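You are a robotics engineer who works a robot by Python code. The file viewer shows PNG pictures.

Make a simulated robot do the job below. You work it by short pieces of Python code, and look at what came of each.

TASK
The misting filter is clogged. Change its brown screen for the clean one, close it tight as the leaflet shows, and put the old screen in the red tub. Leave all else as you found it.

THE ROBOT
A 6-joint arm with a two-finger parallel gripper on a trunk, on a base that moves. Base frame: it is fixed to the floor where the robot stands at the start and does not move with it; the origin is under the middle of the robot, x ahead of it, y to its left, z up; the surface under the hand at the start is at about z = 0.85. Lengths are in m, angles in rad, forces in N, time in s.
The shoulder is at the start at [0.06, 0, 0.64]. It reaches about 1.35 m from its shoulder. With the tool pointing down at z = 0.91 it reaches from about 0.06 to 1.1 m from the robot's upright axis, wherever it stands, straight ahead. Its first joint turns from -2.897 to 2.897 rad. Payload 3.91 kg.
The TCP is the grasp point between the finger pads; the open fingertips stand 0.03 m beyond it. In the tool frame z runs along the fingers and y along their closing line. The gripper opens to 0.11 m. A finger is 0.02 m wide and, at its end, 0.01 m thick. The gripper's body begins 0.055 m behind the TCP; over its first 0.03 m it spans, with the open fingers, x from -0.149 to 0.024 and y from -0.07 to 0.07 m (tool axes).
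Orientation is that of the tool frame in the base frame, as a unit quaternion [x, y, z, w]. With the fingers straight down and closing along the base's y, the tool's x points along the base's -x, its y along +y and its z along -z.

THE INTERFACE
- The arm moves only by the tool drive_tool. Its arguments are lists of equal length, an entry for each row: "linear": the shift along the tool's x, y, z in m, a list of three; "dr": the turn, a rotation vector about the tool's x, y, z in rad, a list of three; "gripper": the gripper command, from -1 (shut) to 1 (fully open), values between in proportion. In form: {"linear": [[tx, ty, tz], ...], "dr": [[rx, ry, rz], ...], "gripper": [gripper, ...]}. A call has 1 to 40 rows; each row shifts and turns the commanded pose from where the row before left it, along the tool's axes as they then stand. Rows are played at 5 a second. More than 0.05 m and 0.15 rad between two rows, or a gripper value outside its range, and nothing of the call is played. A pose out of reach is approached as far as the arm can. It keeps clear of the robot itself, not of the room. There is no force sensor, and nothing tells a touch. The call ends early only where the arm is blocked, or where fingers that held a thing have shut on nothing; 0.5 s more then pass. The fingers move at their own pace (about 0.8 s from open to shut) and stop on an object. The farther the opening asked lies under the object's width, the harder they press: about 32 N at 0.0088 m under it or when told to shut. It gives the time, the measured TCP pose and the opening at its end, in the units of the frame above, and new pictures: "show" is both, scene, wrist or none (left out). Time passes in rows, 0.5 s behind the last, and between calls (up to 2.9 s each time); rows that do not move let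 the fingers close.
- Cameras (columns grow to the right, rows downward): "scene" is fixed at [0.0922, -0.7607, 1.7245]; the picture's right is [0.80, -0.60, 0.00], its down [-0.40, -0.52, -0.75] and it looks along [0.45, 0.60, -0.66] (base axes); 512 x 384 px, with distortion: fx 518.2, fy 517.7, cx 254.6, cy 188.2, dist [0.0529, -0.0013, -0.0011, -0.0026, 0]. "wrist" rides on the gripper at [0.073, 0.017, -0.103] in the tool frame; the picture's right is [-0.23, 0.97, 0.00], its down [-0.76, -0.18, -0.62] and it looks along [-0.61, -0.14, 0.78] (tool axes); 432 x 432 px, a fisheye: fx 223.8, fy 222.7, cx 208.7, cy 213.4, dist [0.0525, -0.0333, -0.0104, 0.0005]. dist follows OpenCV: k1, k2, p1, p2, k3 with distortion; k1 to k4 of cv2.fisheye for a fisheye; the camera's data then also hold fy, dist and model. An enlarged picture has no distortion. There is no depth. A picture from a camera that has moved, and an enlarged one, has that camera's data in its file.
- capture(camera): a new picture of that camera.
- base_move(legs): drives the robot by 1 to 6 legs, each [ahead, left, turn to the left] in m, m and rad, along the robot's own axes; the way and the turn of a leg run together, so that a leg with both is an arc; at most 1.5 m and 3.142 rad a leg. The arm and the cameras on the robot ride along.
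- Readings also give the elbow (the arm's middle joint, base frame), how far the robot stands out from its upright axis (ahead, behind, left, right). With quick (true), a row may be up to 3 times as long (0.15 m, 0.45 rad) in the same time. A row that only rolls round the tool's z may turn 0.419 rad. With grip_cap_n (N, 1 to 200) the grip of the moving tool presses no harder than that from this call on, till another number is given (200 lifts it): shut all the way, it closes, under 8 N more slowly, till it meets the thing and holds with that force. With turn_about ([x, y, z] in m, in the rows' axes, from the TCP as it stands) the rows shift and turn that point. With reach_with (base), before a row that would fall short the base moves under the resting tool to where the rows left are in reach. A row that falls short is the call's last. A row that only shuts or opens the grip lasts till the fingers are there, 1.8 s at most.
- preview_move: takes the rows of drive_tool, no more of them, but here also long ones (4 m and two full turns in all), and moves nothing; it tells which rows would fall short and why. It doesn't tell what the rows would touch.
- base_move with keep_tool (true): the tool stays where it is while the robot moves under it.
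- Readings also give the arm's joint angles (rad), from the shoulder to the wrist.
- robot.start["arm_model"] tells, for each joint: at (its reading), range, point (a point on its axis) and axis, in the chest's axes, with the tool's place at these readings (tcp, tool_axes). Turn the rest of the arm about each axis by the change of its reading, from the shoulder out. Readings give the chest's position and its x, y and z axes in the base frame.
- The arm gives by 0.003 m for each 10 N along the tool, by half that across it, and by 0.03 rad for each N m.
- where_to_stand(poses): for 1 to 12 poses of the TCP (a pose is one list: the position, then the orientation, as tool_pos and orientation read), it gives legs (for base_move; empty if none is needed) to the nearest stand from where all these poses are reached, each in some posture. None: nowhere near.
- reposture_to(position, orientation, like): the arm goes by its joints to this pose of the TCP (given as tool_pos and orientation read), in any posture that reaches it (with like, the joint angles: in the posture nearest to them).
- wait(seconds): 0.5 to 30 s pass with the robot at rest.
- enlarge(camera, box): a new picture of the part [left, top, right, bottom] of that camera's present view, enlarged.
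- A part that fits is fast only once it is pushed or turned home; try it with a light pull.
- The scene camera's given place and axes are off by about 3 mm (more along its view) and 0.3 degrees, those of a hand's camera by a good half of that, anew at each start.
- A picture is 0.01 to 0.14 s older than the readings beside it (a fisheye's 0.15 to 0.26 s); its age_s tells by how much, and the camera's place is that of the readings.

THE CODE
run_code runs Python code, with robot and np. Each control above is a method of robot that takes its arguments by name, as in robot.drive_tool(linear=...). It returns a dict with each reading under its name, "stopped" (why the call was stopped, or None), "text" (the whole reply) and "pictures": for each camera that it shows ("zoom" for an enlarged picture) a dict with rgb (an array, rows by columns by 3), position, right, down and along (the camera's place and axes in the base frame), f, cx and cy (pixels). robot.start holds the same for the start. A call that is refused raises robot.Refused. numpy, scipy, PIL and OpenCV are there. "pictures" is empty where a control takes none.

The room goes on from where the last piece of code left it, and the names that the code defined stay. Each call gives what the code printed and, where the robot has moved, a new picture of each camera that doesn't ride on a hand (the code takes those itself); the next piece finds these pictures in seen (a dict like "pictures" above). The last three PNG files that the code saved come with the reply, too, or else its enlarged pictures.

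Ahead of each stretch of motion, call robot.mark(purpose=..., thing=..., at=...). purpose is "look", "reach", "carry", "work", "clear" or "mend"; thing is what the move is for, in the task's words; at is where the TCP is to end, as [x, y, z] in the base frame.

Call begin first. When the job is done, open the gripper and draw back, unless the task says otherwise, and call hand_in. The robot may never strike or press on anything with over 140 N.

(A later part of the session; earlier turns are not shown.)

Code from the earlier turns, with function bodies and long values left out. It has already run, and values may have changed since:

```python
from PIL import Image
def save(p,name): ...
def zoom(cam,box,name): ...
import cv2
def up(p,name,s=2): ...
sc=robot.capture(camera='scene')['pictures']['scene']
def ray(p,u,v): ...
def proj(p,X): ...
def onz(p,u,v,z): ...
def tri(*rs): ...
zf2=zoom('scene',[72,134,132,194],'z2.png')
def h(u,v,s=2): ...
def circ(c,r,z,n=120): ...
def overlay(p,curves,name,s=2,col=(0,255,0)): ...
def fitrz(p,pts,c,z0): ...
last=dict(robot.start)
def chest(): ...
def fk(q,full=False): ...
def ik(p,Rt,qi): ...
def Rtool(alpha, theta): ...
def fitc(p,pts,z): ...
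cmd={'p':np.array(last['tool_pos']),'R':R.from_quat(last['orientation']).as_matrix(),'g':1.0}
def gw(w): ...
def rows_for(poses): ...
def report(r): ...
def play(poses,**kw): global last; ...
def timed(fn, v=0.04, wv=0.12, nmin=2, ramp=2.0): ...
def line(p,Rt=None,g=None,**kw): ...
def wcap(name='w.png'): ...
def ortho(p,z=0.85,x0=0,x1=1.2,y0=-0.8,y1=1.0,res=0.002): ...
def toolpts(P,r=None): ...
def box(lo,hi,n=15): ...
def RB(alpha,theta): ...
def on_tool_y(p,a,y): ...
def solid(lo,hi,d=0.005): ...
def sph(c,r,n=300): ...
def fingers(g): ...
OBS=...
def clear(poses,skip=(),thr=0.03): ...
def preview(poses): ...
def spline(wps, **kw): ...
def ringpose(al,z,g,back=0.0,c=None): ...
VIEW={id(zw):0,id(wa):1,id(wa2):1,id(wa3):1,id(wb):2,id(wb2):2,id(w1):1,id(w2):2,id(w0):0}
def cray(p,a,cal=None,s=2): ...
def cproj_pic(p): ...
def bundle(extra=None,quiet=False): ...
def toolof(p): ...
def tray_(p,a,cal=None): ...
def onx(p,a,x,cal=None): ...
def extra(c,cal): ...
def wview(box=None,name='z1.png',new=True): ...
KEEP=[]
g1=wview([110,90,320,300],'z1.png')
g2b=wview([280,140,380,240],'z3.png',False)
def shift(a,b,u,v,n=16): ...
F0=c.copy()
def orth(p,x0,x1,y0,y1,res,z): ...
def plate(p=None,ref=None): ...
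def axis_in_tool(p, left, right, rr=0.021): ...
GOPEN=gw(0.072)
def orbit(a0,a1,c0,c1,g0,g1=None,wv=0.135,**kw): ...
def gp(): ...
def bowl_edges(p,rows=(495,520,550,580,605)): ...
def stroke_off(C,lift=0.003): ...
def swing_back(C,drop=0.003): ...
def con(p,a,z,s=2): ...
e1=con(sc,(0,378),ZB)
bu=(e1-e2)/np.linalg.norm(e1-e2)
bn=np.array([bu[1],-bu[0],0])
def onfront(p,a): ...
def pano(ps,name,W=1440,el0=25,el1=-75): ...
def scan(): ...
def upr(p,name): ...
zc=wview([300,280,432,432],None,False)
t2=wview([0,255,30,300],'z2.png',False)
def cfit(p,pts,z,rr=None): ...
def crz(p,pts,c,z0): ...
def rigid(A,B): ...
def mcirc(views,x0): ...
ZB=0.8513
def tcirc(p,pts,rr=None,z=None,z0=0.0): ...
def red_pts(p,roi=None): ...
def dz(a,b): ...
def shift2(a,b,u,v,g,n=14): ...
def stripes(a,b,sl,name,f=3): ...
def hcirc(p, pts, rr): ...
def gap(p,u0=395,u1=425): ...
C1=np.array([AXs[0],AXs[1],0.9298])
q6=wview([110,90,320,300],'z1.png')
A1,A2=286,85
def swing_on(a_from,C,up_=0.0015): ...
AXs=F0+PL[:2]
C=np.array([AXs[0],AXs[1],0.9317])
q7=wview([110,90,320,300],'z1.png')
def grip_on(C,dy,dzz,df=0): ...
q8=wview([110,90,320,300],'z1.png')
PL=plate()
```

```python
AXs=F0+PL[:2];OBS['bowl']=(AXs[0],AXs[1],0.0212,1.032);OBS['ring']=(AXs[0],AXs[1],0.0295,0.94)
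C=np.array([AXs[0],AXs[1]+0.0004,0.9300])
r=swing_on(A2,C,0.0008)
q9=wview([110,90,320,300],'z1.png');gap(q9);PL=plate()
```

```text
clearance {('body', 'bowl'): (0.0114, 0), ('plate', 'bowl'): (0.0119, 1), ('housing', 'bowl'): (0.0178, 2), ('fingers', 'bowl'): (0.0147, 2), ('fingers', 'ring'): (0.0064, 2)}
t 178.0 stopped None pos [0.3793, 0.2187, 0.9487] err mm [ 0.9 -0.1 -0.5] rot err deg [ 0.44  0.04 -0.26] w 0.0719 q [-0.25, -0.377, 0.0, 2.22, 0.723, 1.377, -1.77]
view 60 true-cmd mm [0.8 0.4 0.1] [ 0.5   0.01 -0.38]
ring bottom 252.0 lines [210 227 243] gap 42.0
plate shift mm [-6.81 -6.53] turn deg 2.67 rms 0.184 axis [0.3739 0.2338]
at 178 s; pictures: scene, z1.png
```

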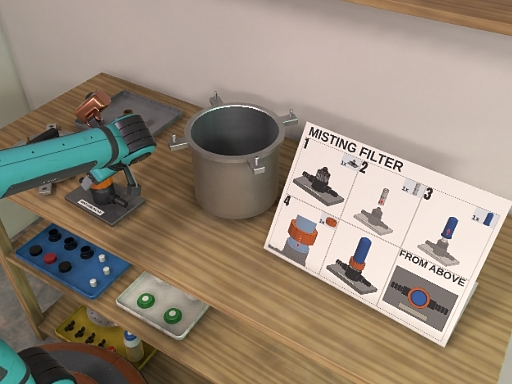

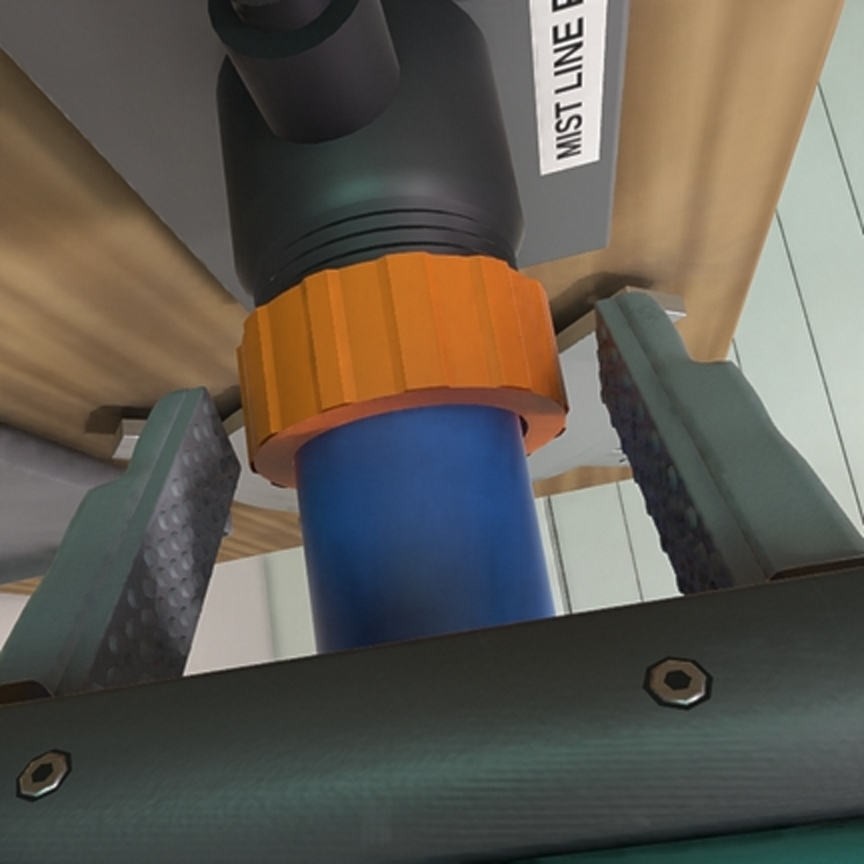

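```python
r=play([(cmd['p'],cmd['R'],-1)])
q9b=wview([110,90,320,300],None)
robot.mark(purpose='work',thing='ring nut of the misting filter (screw on)',at=ringpose(A2,C[2]-0.002,0,c=C)[0].tolist())
r=play(orbit(A1,A2,C,C+[0,0,-0.0025],-1,wv=0.1))
q10=wview([110,90,320,300],'z1.png');gap(q10);PL=plate()
```

```text
t 179.0 stopped None pos [0.3795, 0.2191, 0.9487] err mm [ 1.1  0.3 -0.5] rot err deg [ 0.14  0.08 -0.24] w 0.0571 q [-0.251, -0.375, 0.0, 2.218, 0.719, 1.377, -1.766]
view 61 true-cmd mm [ 0.7  0.6 -0.7] [ 0.36  0.06 -0.4 ]
t 187.0 stopped None pos [0.3755, 0.2498, 0.946] err mm [ 0.2 -0.4 -0.7] rot err deg [-0.15 -0.03 -0.08] w 0.0571 q [-0.864, -0.134, 0.0, 2.025, -0.398, 1.831, 2.538]
view 62 true-cmd mm [-0.8 -1.5 -0. ] [-0.16 -0.01 -0.16]
ring bottom 250.1 lines [217] gap 33.1
plate shift mm [-7.78 -7.38] turn deg 2.81 rms 0.19 axis [0.3729 0.233 ]
at 187 s; pictures: scene, z1.png
```

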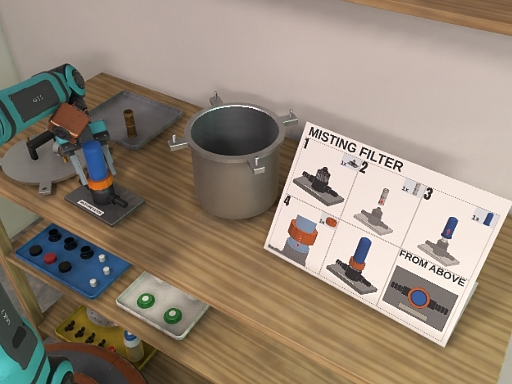

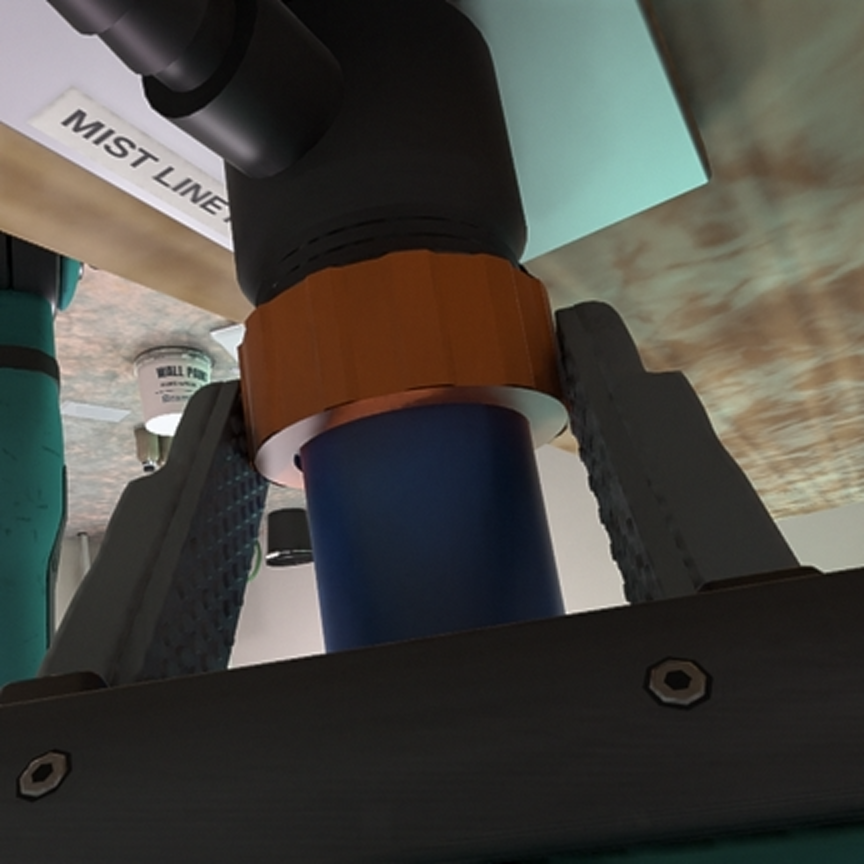

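```python
AXs=F0+PL[:2];OBS['bowl']=(AXs[0],AXs[1],0.0212,1.032);OBS['ring']=(AXs[0],AXs[1],0.0295,0.94)
A1=275
C=np.array([AXs[0],AXs[1]+0.0004,0.9283])
r=swing_on(A2,C,0.0006)
q11=wview([110,90,320,300],'z1.png');gap(q11);PL=plate()
```

```text
clearance {('body', 'bowl'): (0.0114, 0), ('plate', 'bowl'): (0.0119, 2), ('housing', 'bowl'): (0.016, 0), ('fingers', 'bowl'): (0.0148, 2), ('fingers', 'ring'): (0.0065, 2)}
t 193.6 stopped None pos [0.3756, 0.2187, 0.9469] err mm [ 1.3  1.3 -0.6] rot err deg [ 0.23  0.06 -0.41] w 0.0722 q [-0.26, -0.429, 0.0, 2.257, 0.73, 1.262, -1.604]
view 63 true-cmd mm [-1.1  0.7 -0. ] [ 0.17  0.11 -0.28]
ring bottom 254.5 lines [218 235] gap 36.5
plate shift mm [-7.78 -7.36] turn deg 2.82 rms 0.182 axis [0.3729 0.233 ]
at 194 s; pictures: scene, z1.png
```

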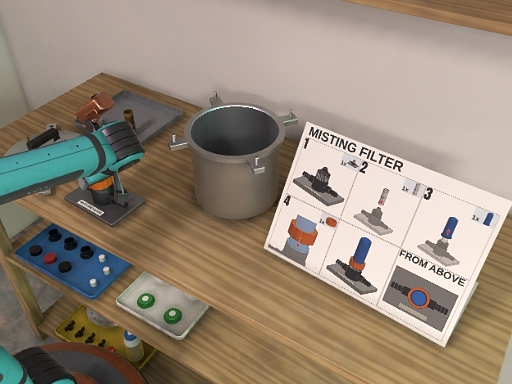

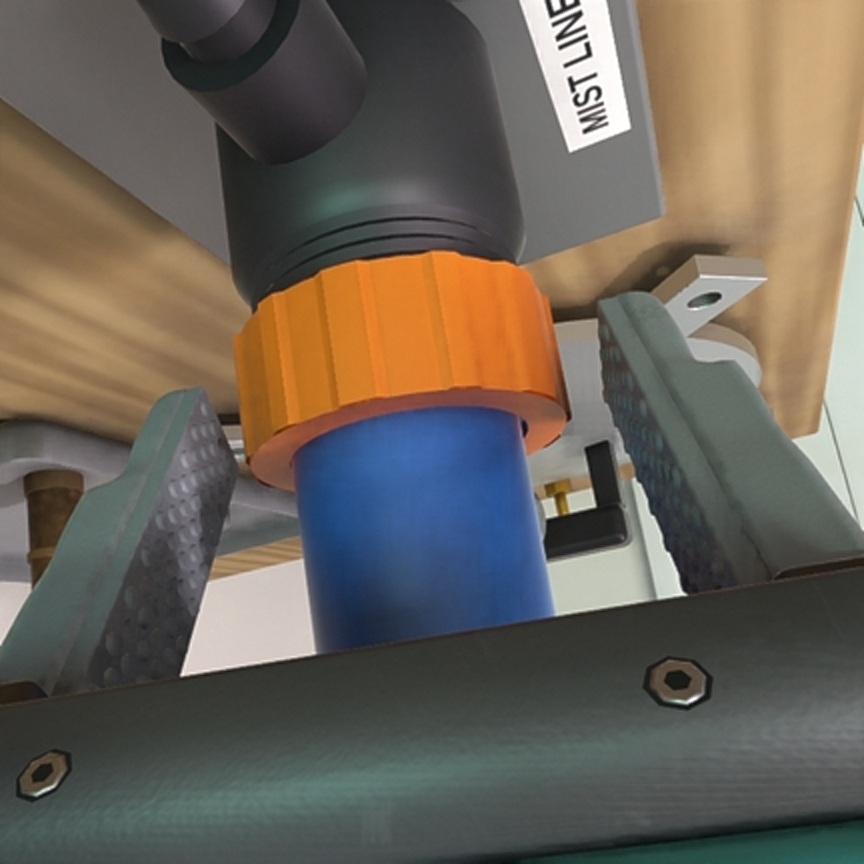

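```python
r=play([(cmd['p'],cmd['R'],-1)])
q12=wview([110,90,320,300],None)
robot.mark(purpose='work',thing='ring nut of the misting filter (tighten)',at=ringpose(140,C[2]-0.003,0,c=C)[0].tolist())
r=play(orbit(A1,182,C,C+[0,0,-0.002],-1,wv=0.1))
q13=wview([110,90,320,300],'z1.png');gap(q13);plate()
q13l=wview([100,0,330,170],'z2.png',False)
z=zoom('scene',[40,110,170,230],'z3.png');up(z,'z3.png')
```

```text
t 194.6 stopped None pos [0.376, 0.2186, 0.947] err mm [ 1.7  1.2 -0.5] rot err deg [ 0.32  0.32 -0.4 ] w 0.0576 q [-0.26, -0.429, 0.0, 2.257, 0.731, 1.264, -1.604]
view 64 true-cmd mm [-0.7  0.6  0.2] [ 0.24  0.21 -0.38]
t 198.9 stopped None pos [0.3579, 0.2324, 0.9464] err mm [ 1.  -0.4  0.9] rot err deg [ 0.11 -0.6  -0.26] w 0.0576 q [-0.946, -0.536, 0.0, 2.32, -0.663, 0.99, 1.185]
view 65 true-cmd mm [ 1.2 -0.3  0.8] [ 0.11 -0.49 -0.22]
ring bottom 251.5 lines [220 237] gap 31.5
plate shift mm [-8.29 -8.02] turn deg 2.64 rms 0.079 axis [0.3724 0.2323]
at 199 s; pictures: scene, z1.png, z2.png, z3.png
```

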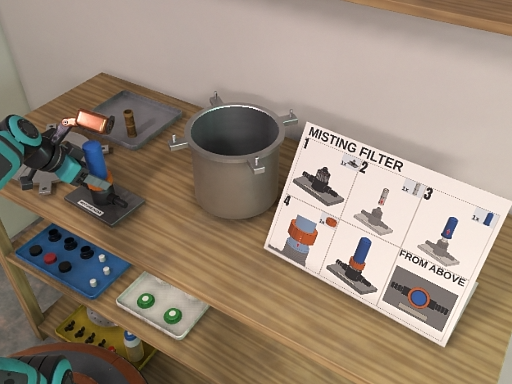

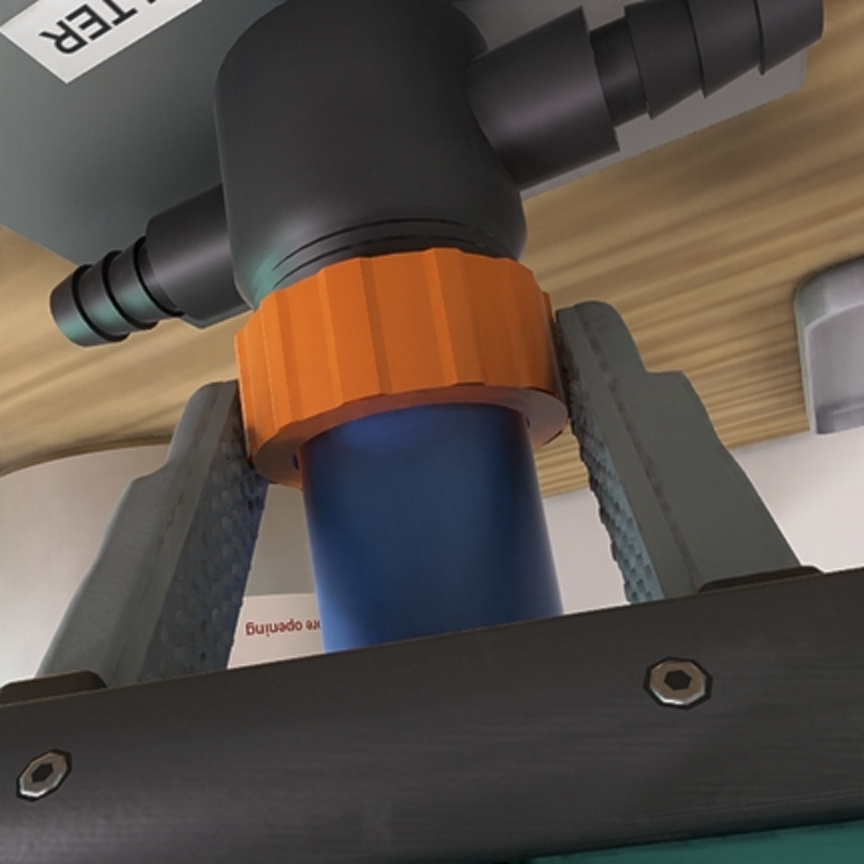

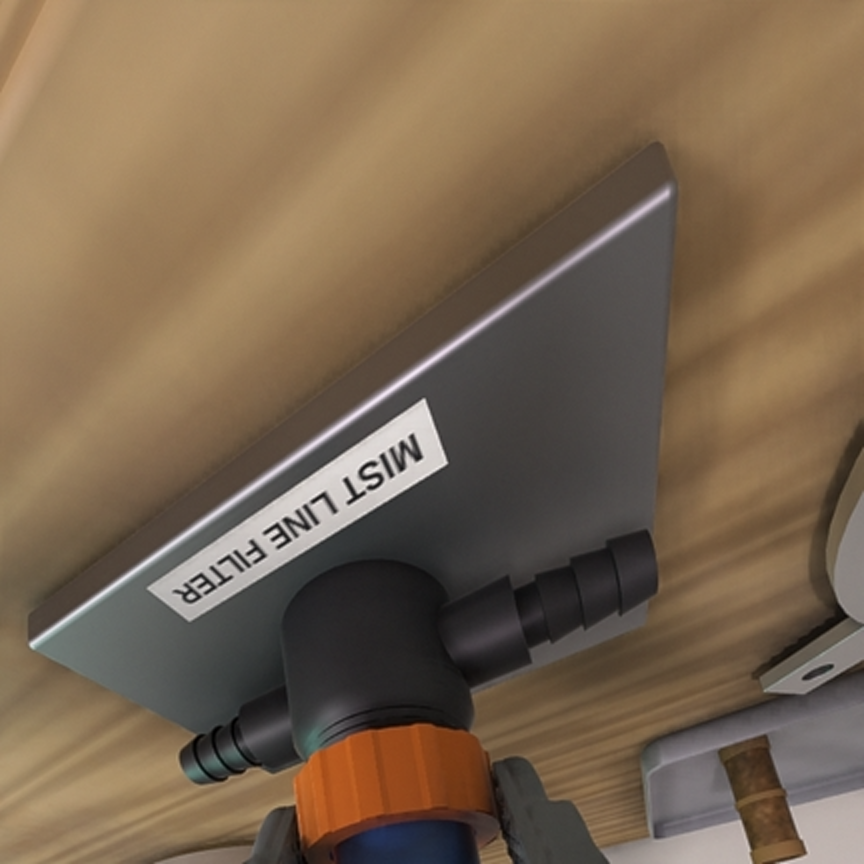

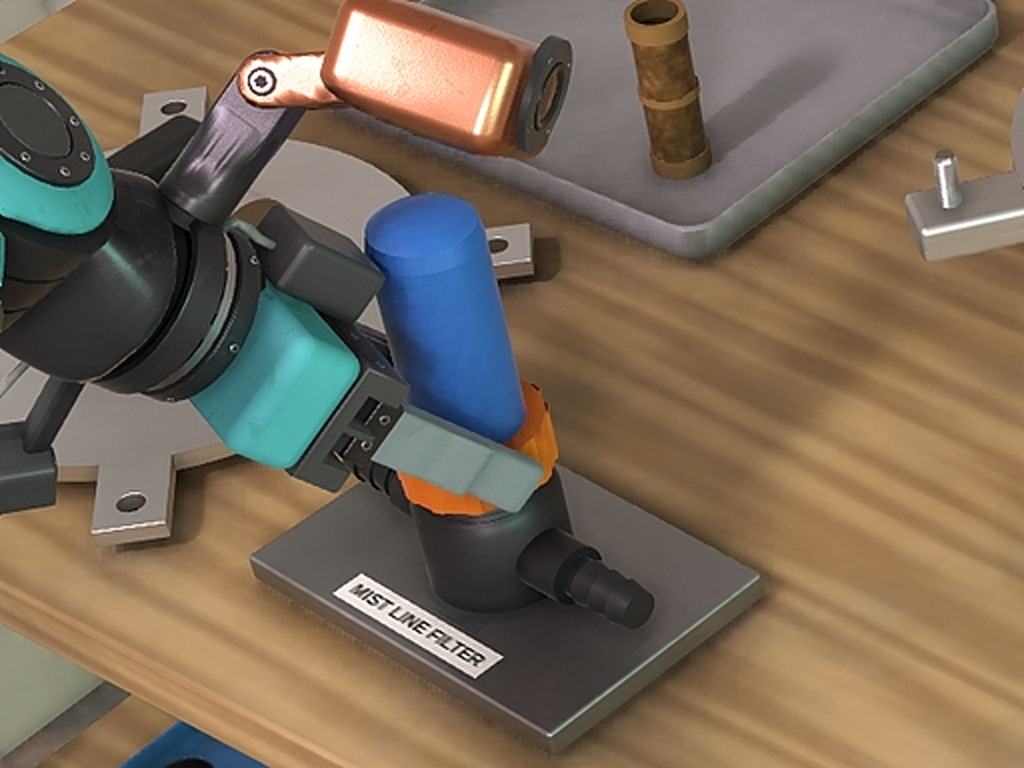

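```python
PL=plate();al_=182;PLa=PL.copy()
def rib(a,b):
    def prof(p):
        g=cv2.cvtColor(p['rgb'],cv2.COLOR_RGB2GRAY).astype(np.float32);g=np.abs(np.diff(np.log(g+5),axis=1))
        return g[145:180,140:260]
    A,B=prof(a),prof(b);res=cv2.matchTemplate(B,A[:,18:-18],cv2.TM_CCOEFF_NORMED)[0];k=int(np.argmax(res));return round((k-18)*2/6.9/29*57.3,1),round(float(res[k]),2)
print(rib(q12,q13))
for i in range(5):
    C1=np.array([gp()[0],gp()[1],0.9245]) if i else np.array([F0[0]+PL[0]-0.0003,F0[1]+PL[1]+0.0004,0.925])
    r=play(orbit(al_,al_-18,gp(),C1,-1,wv=0.09,ramp=1.0));al_-=18
    qq=wview([110,90,320,300],'z1.png');gap(qq);PL=plate();s_=rib(q13,qq);print(al_,'slip',s_)
    if abs(np.degrees(PL[2]-PLa[2]))>1.5 or abs(s_[0])>2: break
z=zoom('scene',[40,110,170,230],'z3.png');up(z,'z3.png')
```

```text
plate shift mm [-8.29 -8.02] turn deg 2.64 rms 0.079 axis [0.3724 0.2323]
(0.0, 0.72)
t 200.4 stopped None pos [0.3588, 0.2376, 0.946] err mm [2.1 0.4 1.8] rot err deg [-0.05 -0.67 -0.26] w 0.0576 q [-1.018, -0.457, 0.0, 2.276, -0.737, 1.204, 1.532]
view 66 true-cmd mm [ 0.9 -0.7  2.6] [-0.03 -0.55 -0.03]
ring bottom 251.4 lines [221 238] gap 30.4
plate shift mm [-8.34 -8.01] turn deg 2.68 rms 0.1 axis [0.3724 0.2323]
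164 slip (0.0, 0.78)
t 201.8 stopped None pos [0.36, 0.2404, 0.9457] err mm [ 1.2 -1.3  2. ] rot err deg [-0.31 -0.68 -0.08] w 0.0576 q [-1.033, -0.37, 0.0, 2.222, -0.724, 1.391, 1.799]
view 67 true-cmd mm [ 2.7 -0.   2.7] [-0.19 -0.6   0.18]
ring bottom 251.7 lines [221 239] gap 30.7
plate shift mm [-8.34 -8.02] turn deg 2.69 rms 0.126 axis [0.3724 0.2323]
146 slip (0.0, 0.42)
t 203.1 stopped None pos [0.3635, 0.2449, 0.9463] err mm [ 1.3 -0.5  2.6] rot err deg [-0.56 -0.58  1.09] w 0.0576 q [-1.014, -0.29, 0.0, 2.164, -0.668, 1.543, 2.016]
view 68 true-cmd mm [ 1.3 -0.8  3.3] [-0.48 -0.57  1.21]
ring bottom 252.0 lines [222 239] gap 30.0
plate shift mm [-8.34 -8.02] turn deg 2.69 rms 0.159 axis [0.3724 0.2323]
128 slip (0.0, 0.39)
t 204.7 stopped None pos [0.3668, 0.2517, 0.9449] err mm [0.2 3.9 1.2] rot err deg [-0.09 -0.07  0.57] w 0.0569 q [-0.965, -0.213, 0.0, 2.1, -0.564, 1.679, 2.238]
view 69 true-cmd mm [-0.9  2.6  2. ] [-0.05 -0.16  0.65]
ring bottom 268.0 lines [242 258] gap 26.0
plate shift mm [-8.23 -7.94] turn deg 2.5 rms 0.183 axis [0.3725 0.2324]
110 slip (-1.7, 0.06)
t 206.3 stopped None pos [0.3716, 0.2499, 0.945] err mm [0.  1.1 1.3] rot err deg [0.03 0.02 1.62] w 0.0576 q [-0.901, -0.157, 0.0, 2.051, -0.459, 1.78, 2.436]
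view 70 true-cmd mm [0.2 0.8 1.1] [-0.14 -0.05  1.66]
ring bottom 266.1 lines [] gap None
plate shift mm [-8.17 -7.84] turn deg 2.02 rms 0.188 axis [0.3726 0.2325]
92 slip (4.6, 0.16)
at 206 s; pictures: scene, z1.png, z3.png
```

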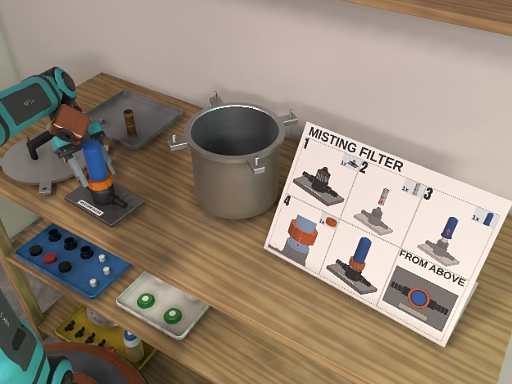

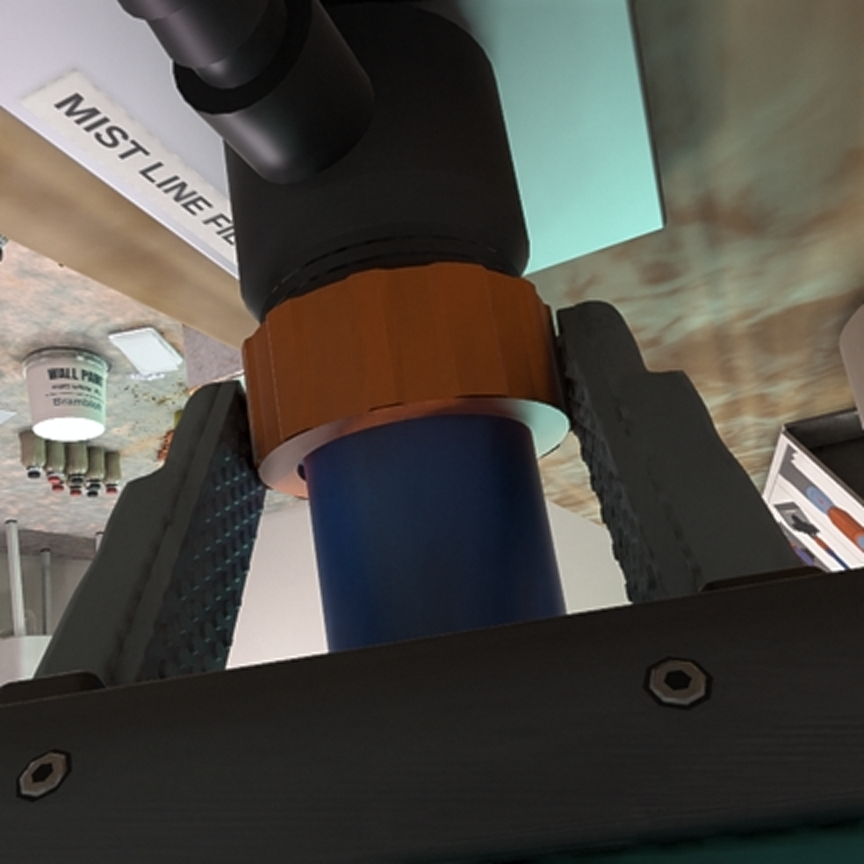

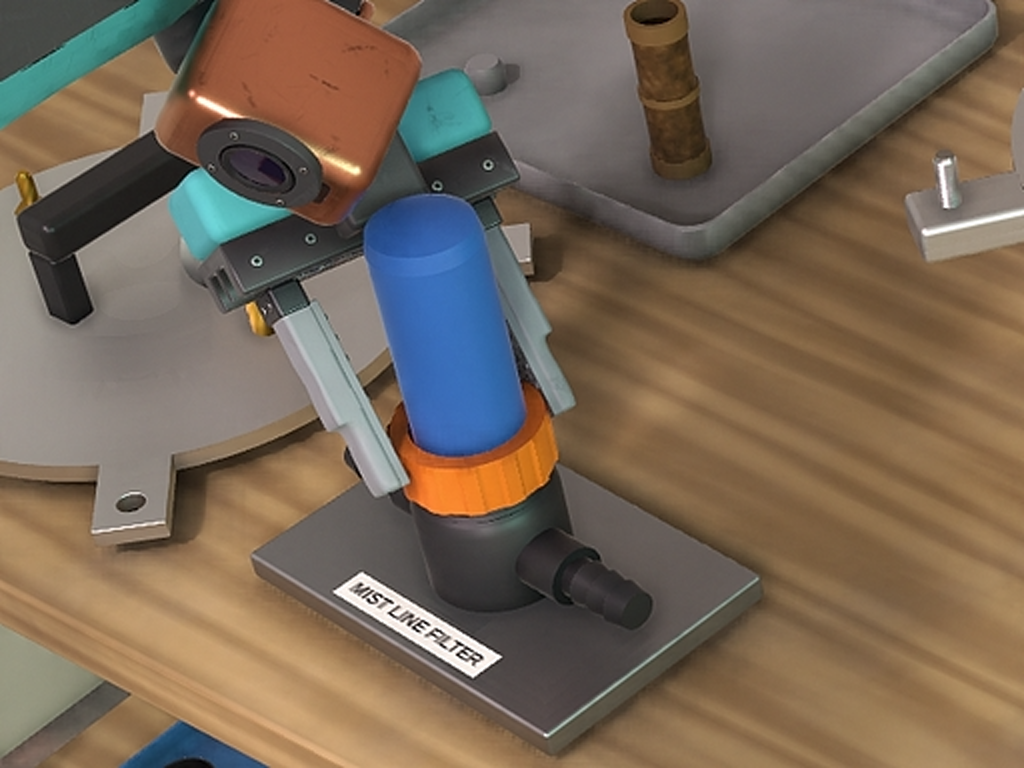

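```python
byv={}
for p in KEEP:
    if id(p) in VIEW and abs(p['f']-g1['f'])<1e-6 and abs(p['cy']-g1['cy'])<1e-6: byv[VIEW[id(p)]]=p
def unwrap(p,c,yaw,a0,a1,rr=0.029,z0=0.905,z1=0.942,W=1000,H=110):
    A,Z=np.meshgrid(np.radians(np.linspace(a0,a1,W)+yaw),np.linspace(z1,z0,H))
    q=proj(cproj_pic(p),np.stack([c[0]+rr*np.cos(A).ravel(),c[1]+rr*np.sin(A).ravel(),Z.ravel()],1)).astype(np.float32)
    im=cv2.remap(p['rgb'],q[:,0].reshape(A.shape),q[:,1].reshape(A.shape),cv2.INTER_CUBIC).astype(np.float32)
    bl=cv2.GaussianBlur(im,(0,0),14);return np.clip((im+8)/(bl+8)*380-250,0,255).astype(np.uint8)
def lat_axis(p,c):
    return c
rows=[]
for p,c,yaw,n in [(g1,F0,0,'orig'),(byv[66],(0.3724,0.2323),2.68,'164'),(byv[67],(0.3724,0.2323),2.69,'146'),(byv[68],(0.3724,0.2323),2.69,'128'),(byv[69],(0.3725,0.2324),2.5,'110'),(byv[70],(0.3726,0.2325),2.02,'92')]:
    im=unwrap(p,c,yaw,30,210);cv2.putText(im,n,(2,14),0,0.5,(255,0,0));rows.append(im)
zn=robot.enlarge(camera='scene',box=[72,134,132,194])['pictures']['zoom'];KEEP.append(zn)
for p,c,yaw,n in [(zf2,F0,0,'orig scene'),(zn,F0+PL[:2],np.degrees(PL[2]),'now scene')]:
    im=unwrap(p,c,yaw,180,360);cv2.putText(im,n,(2,14),0,0.5,(255,0,0));rows.append(im)
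im=np.vstack(rows)
for a in range(0,181,30): im[::6,min(999,int(a/180*999))]=(0,255,0)
Image.fromarray(im).save('z1.png');up(zn,'z2.png')
```

```text
at 206 s; pictures: z1.png, z2.png
```

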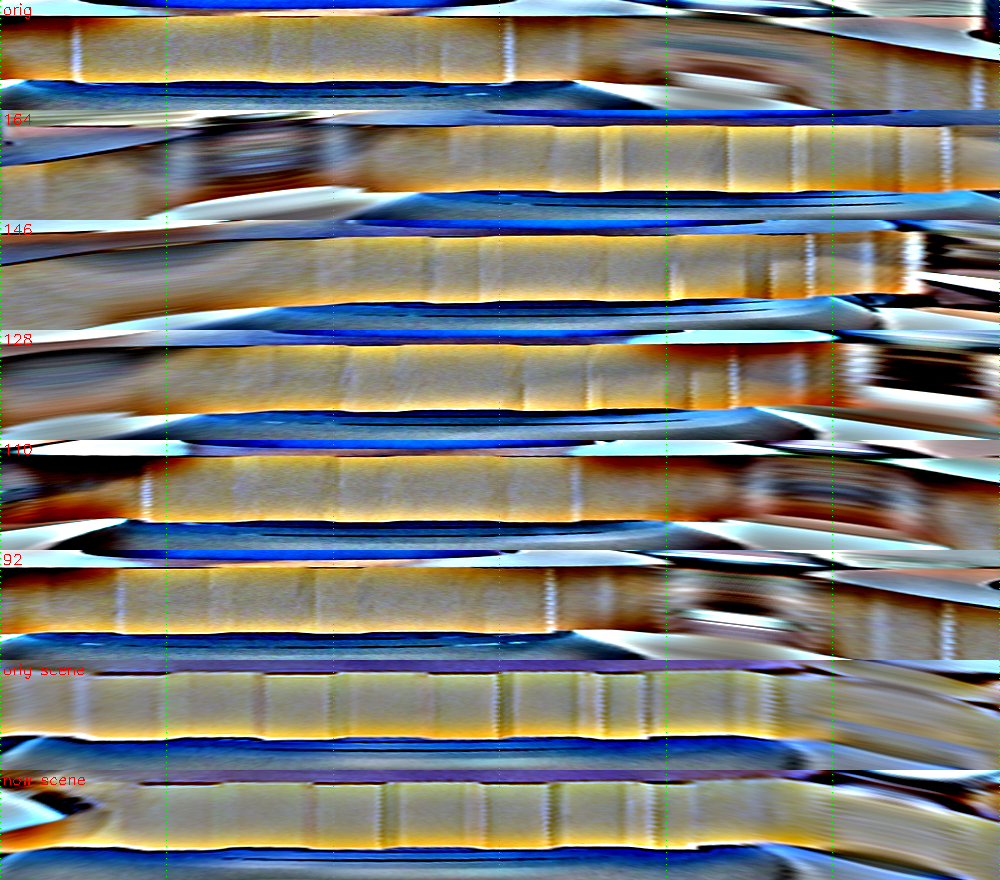

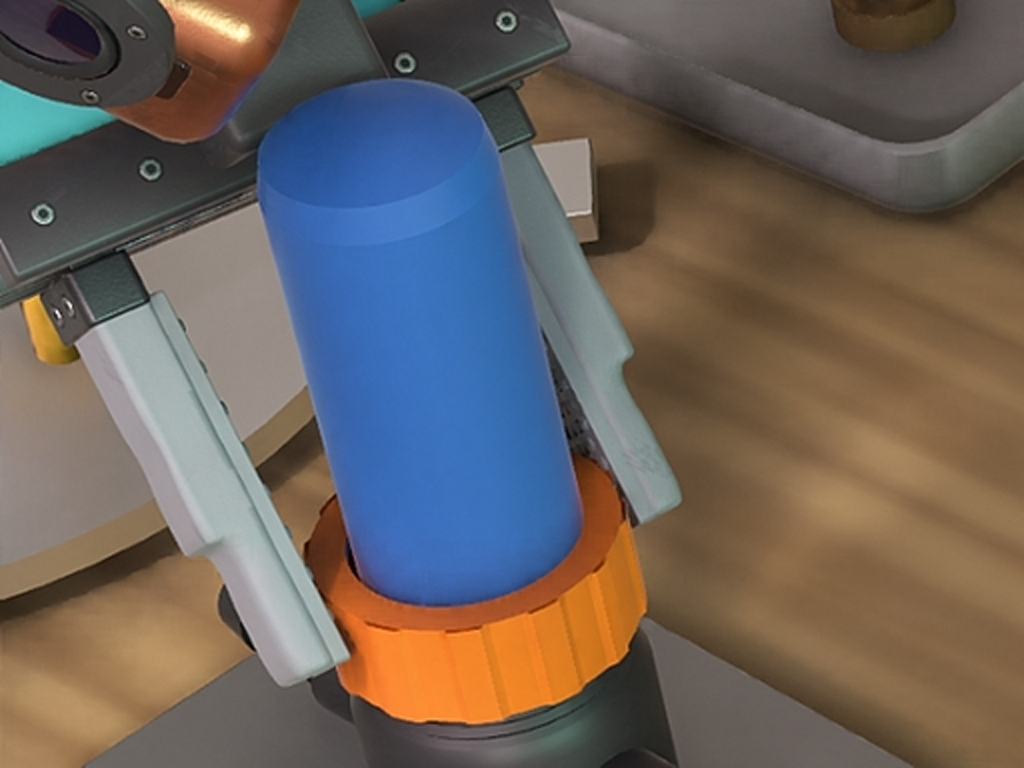

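```python
RB_=[78,162,122,198]
za=robot.enlarge(camera='scene',box=RB_)['pictures']['zoom'];PLa=plate()
r=play(orbit(92,84,gp(),gp(),-1,wv=0.06,ramp=1.0))
zb=robot.enlarge(camera='scene',box=RB_)['pictures']['zoom'];PL=plate();KEEP+=[za,zb]
qq=wview([110,90,320,300],'z2.png');gap(qq)
rows=[unwrap(zf2,F0,0,200,320,H=220),unwrap(za,F0+PLa[:2],np.degrees(PLa[2]),200,320,H=220),unwrap(zb,F0+PL[:2],np.degrees(PL[2]),200,320,H=220)]
Image.fromarray(np.vstack(rows)).save('z1.png')
A=rows[1][15:150,:,0].astype(np.float32);B=rows[2][15:150,:,0].astype(np.float32)
res=cv2.matchTemplate(B,A[:,100:-150],cv2.TM_CCOEFF_NORMED)[0];print('ring vs plate deg',(np.argmax(res)-100)*0.12,res.max())
```

```text
plate shift mm [-8.17 -7.83] turn deg 2.02 rms 0.188 axis [0.3726 0.2325]
t 207.6 stopped None pos [0.3747, 0.2536, 0.9453] err mm [0.9 4.9 1.6] rot err deg [ 0.35 -0.17  0.62] w 0.0573 q [-0.864, -0.133, 0.0, 2.026, -0.391, 1.822, 2.545]
plate shift mm [-8.17 -7.84] turn deg 2.01 rms 0.188 axis [0.3726 0.2325]
view 71 true-cmd mm [0.2 4.4 2.4] [ 0.26 -0.13  0.78]
ring bottom 274.9 lines [249] gap 25.9
ring vs plate deg 0.0 0.9911408
at 208 s; pictures: scene, z2.png, z1.png
```

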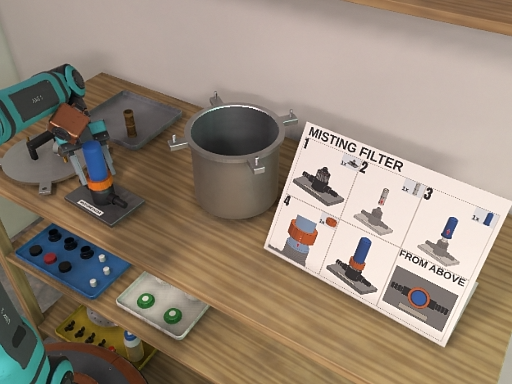

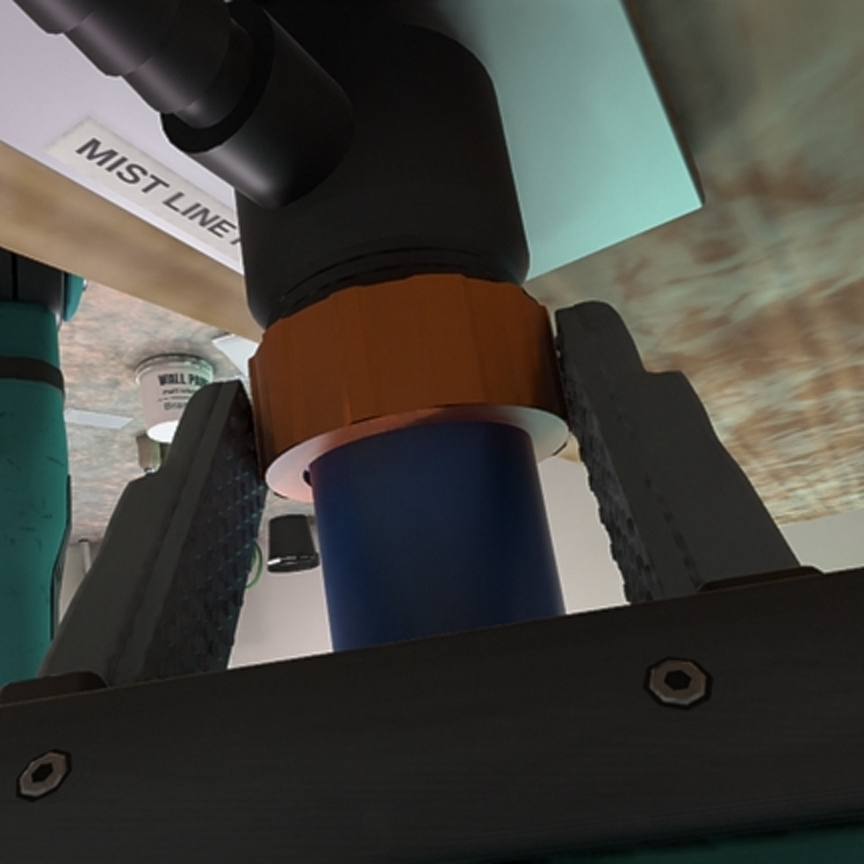

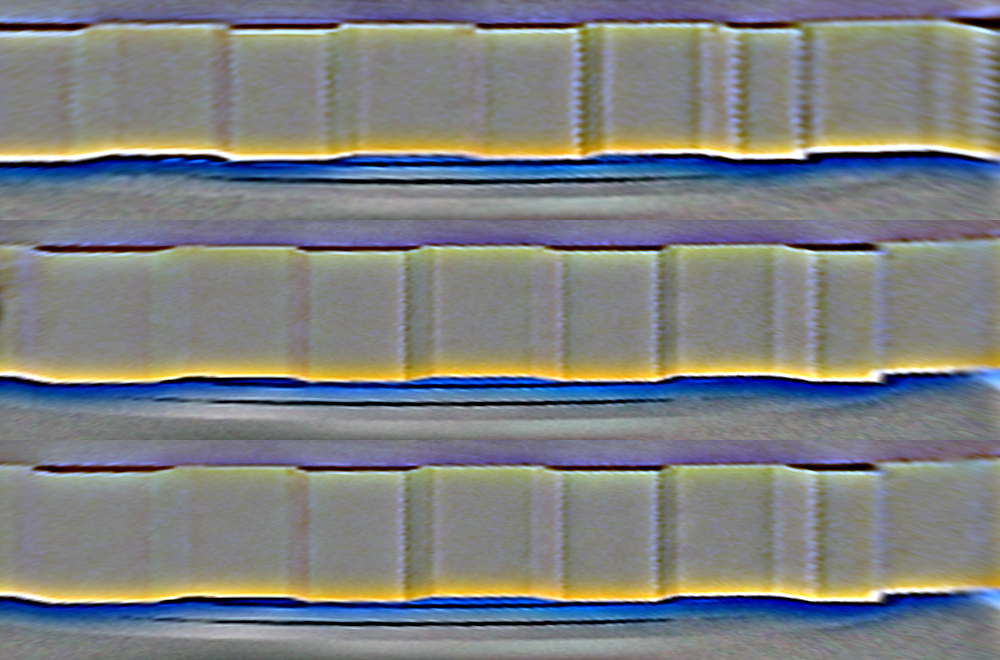

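```python
def bc(X): X=np.array(X)-e1;return np.array([X@bu,X@bn,X[2]+e1[2]])
def wc(u,n,z): X=e1+u*bu+n*bn;return np.array([X[0],X[1],z])
BL=con(sc,(529,494),0.856);BR=con(sc,(886,690),0.856);lu=(BL-BR)/np.linalg.norm(BL-BR)
def onplane(p,a,P0,N):
    o,d=cray(p,a);return o+d*((P0-o)@N)/(d@N)
TL=onplane(sc,(612,244),BL,lu);TR=onplane(sc,(1024,400),BR,lu)
print('leaflet',BL,BR,TL,TR);print(bc(BL),bc(BR),bc(TL),bc(TR),'stand back',bc(con(sc,(955,567),0.856)))
print('wall',bc(con(sc,(205,146),ZB)),bc(con(sc,(600,285),ZB)),bc(con(g2b,(290,519),ZB)),bc(con(g2b,(860,282),ZB)))
def nz(p,a):
    o,d=cray(p,a);O=bc(o);return O[1:],np.array([d@bn,d[2]])
def meet(a,b):
    t=np.linalg.solve(np.stack([a[1],-b[1]],1),b[0]-a[0]);return a[0]+t[0]*a[1]
print('shelf lower front edge',meet(nz(sc,(1022,68)),nz(zc,(863-5,863-390))),meet(nz(sc,(700,5)),nz(zc,(863-100,863-385))))
o,d=nz(zc,(863-205,863-631));print('shelf back',o+d*(0.59-o[0])/d[0])
for z in (0.89,0.91,0.93,0.95): print(z,[bc(con(t2,a,z)) for a in [(85,465),(205,504),(300,502)]])
zl=zoom('scene',[400,230,512,350],'z1.png');up(zl,'z1.png')
```

```text
leaflet [ 0.5938 -0.1275  0.856 ] [ 0.7111 -0.5273  0.856 ] [ 0.7311 -0.0871  1.1175] [ 0.8681 -0.4812  1.1067]
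[-0.6674  0.2011  0.856 ] [-1.0835  0.1793  0.856 ] [-0.6749  0.3441  1.1175] [-1.0921  0.3427  1.1067] stand back [-1.0955  0.364   0.856 ]
wall [0.2393 0.5767 0.8513] [-0.5284  0.603   0.8513] [-0.6295  0.6162  0.8513] [-0.38    0.6012  0.8513]
shelf lower front edge [0.3798 1.3756] [0.3754 1.3701]
shelf back [0.59   1.3627]
0.89 [array([-1.0815,  0.5555,  0.89  ]), array([-1.0673,  0.5784,  0.89  ]), array([-1.0384,  0.5785,  0.89  ])]
0.91 [array([-1.0235,  0.5199,  0.91  ]), array([-1.0102,  0.5412,  0.91  ]), array([-0.9833,  0.5413,  0.91  ])]
0.93 [array([-0.9655,  0.4843,  0.93  ]), array([-0.9532,  0.504 ,  0.93  ]), array([-0.9283,  0.5041,  0.93  ])]
0.95 [array([-0.9074,  0.4486,  0.95  ]), array([-0.8962,  0.4668,  0.95  ]), array([-0.8733,  0.4668,  0.95  ])]
at 208 s; pictures: z1.png
```

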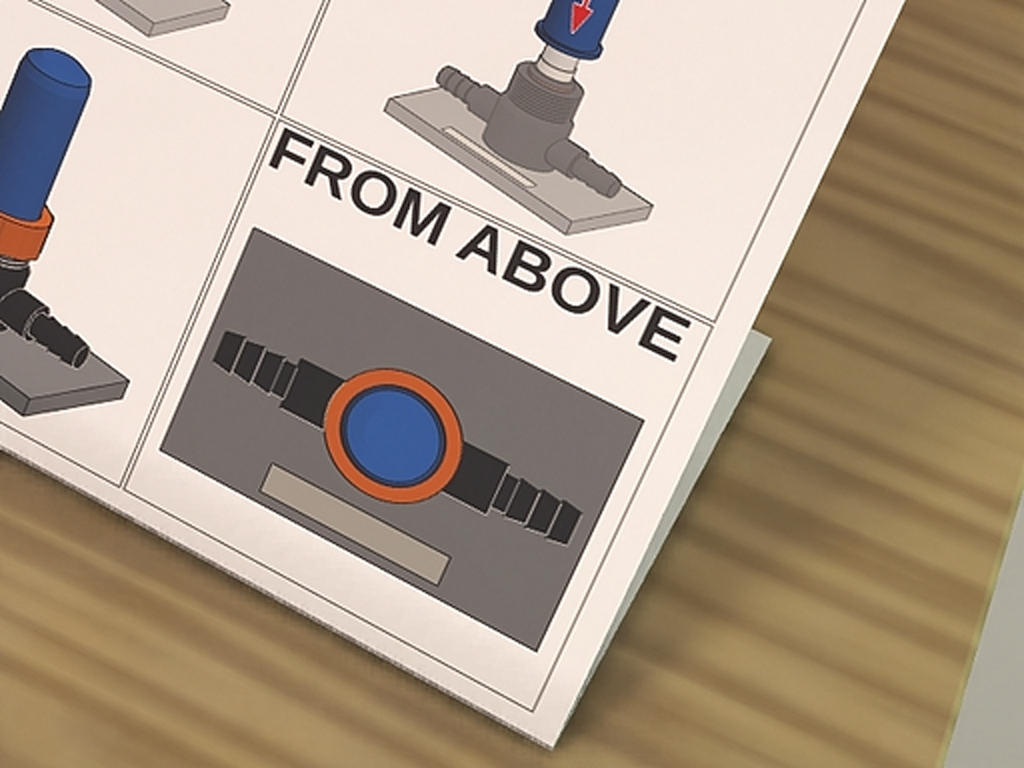

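```python
AXs=F0+PL[:2];OBS['bowl']=(AXs[0],AXs[1],0.0212,1.032);OBS['ring']=(AXs[0],AXs[1],0.0295,0.938)
p0=cmd['p']+[0.0004,0.0035,0.0018];Rr=cmd['R']
robot.mark(purpose='clear',thing='ring nut of the misting filter',at=(p0-0.07*Rr[:,2]).tolist())
r=play([(p0,Rr,gw(0.074)),(p0,Rr,gw(0.074))])
AT=np.degrees(np.arctan2(-bu[1],-bu[0]));RT=Rtool(AT,0);print(AT)
OP=np.array([0.5575,0.4505])
robot.mark(purpose='reach',thing='brown screen',at=[OP[0],OP[1],0.94])
P=spline([(p0-0.085*Rr[:,2],RB(84,37),gw(0.074)),([OP[0]-0.012,OP[1]-0.01,1.02],RB(AT+180,3),gw(0.05)),([OP[0],OP[1],0.972],RT,gw(0.046))],rad=0.035,v=0.035);clear(P);print(len(P))
r=play(P)
o1=wview([130,90,300,260],'z1.png');o1f=wview(None,'z2.png',False)
zfin=zoom('scene',[58,132,150,226],'z3.png');up(zfin,'z3.png');PL=plate(zfin)
```

```text
t 208.4 stopped None pos [0.3756, 0.2552, 0.9458] err mm [1.4 3.  0.3] rot err deg [ 0.25 -0.14 -0.51] w 0.0743 q [-0.864, -0.127, 0.0, 2.021, -0.382, 1.829, 2.56]
-70.64169753423911
clearance {('body', 'bowl'): (0.0207, 0), ('plate', 'bowl'): (0.021, 0), ('housing', 'bowl'): (0.0204, 0), ('fingers', 'bowl'): (0.0154, 0), ('fingers', 'ring'): (0.0071, 0), ('fingers', 'old'): (0.0127, 11)}
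12
t 211.8 stopped None pos [0.5598, 0.4512, 0.9727] err mm [2.3 0.7 0.7] rot err deg [ 0.35 -0.11 -0.55] w 0.0459 q [-0.735, 0.126, 0.0, 1.604, 0.0, 1.403, 1.976]
view 72 true-cmd mm [ 1.4 -0.2  1. ] [ 0.18 -0.15 -0.44]
plate shift mm [-8.17 -7.84] turn deg 2.0 rms 0.163 axis [0.3726 0.2325]
at 212 s; pictures: scene, z1.png, z2.png, z3.png
```

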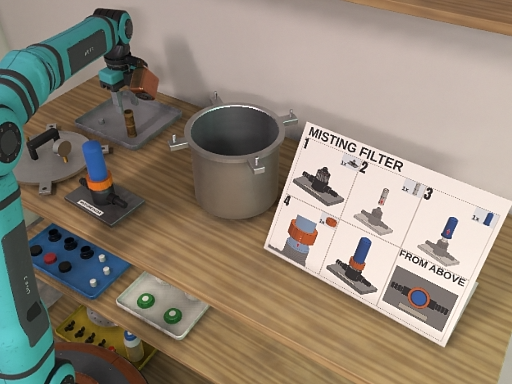

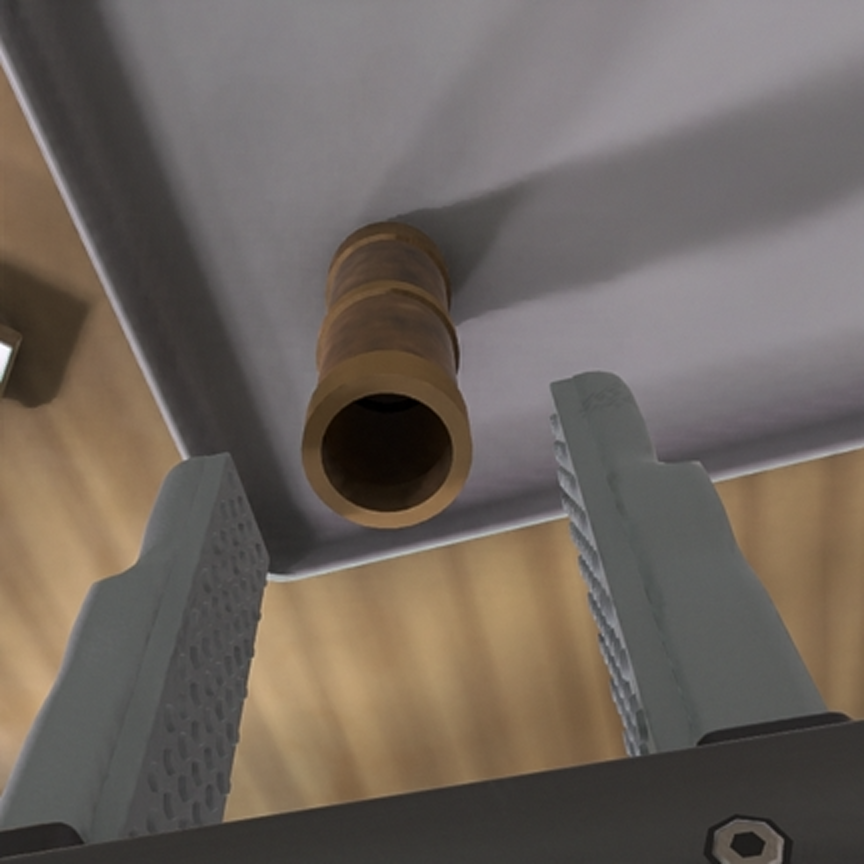

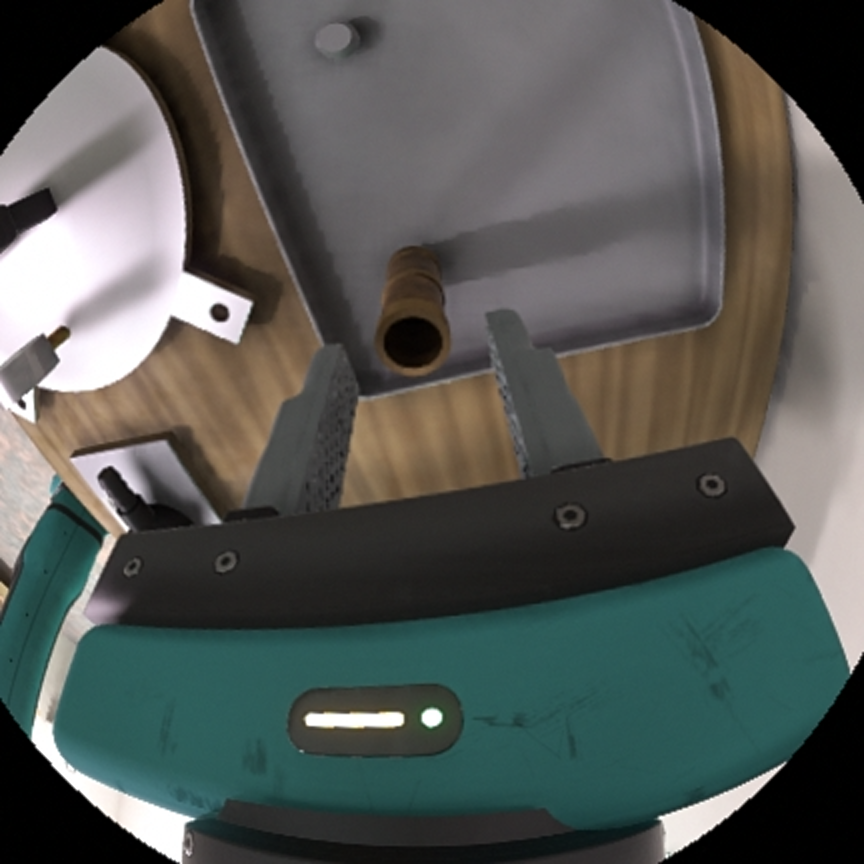

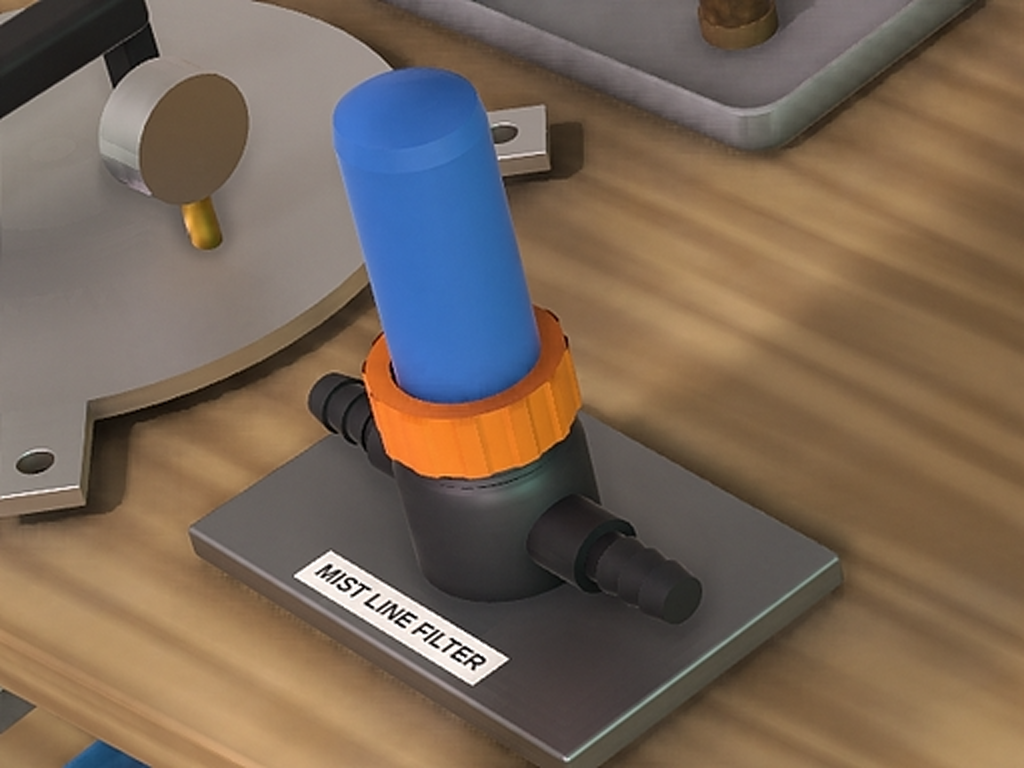

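```python
za=zoom('scene',[0,0,180,135],'z1.png')
q=np.array(last['joint angles']);p_,R_,J=fk(q,True);print(p_,J)
dJ=np.array(last['tool_pos'])-p_;J=J+dJ
ax=(J[4]-J[5])/np.linalg.norm(J[4]-J[5]);e_a=np.cross(ax,[0,0,1]);e_a/=np.linalg.norm(e_a);e_b=np.cross(e_a,ax)
t=np.linspace(0,2*np.pi,60)[:,None]
cur=[J[5]+ax*s+0.05*(np.cos(t)*e_a+np.sin(t)*e_b) for s in (0.08,0.15,0.22,0.3)]+[J[5]+e_a*s+0.04*(np.cos(t)*ax+np.sin(t)*e_b) for s in (-0.04,0.04)]+[J[5]+ax*np.linspace(0,0.4,41)[:,None]]
overlay(cproj_pic(za),cur,'z1.png')
tp_=[(303,447),(327,393),(387,371),(447,393),(471,447),(447,505),(387,528),(327,505)]
print(tcirc(o1,tp_,rr=0.0135,z0=0.04),tcirc(o1,tp_,z=0.04))
```

```text
[0.5584 0.4496 0.9741] [[0.0609 0.0005 0.4885]
 [0.0611 0.0005 0.6385]
 [0.0779 0.0155 0.8149]
 [0.1513 0.0811 1.2207]
 [0.285  0.202  1.2384]
 [0.5574 0.4484 1.179 ]
 [0.5577 0.4488 1.109 ]]
(array([-0.11, -2.17, 37.66]), 0.31) (array([-1.31, -2.48, 13.72]), 0.31)
at 212 s; pictures: z1.png
```

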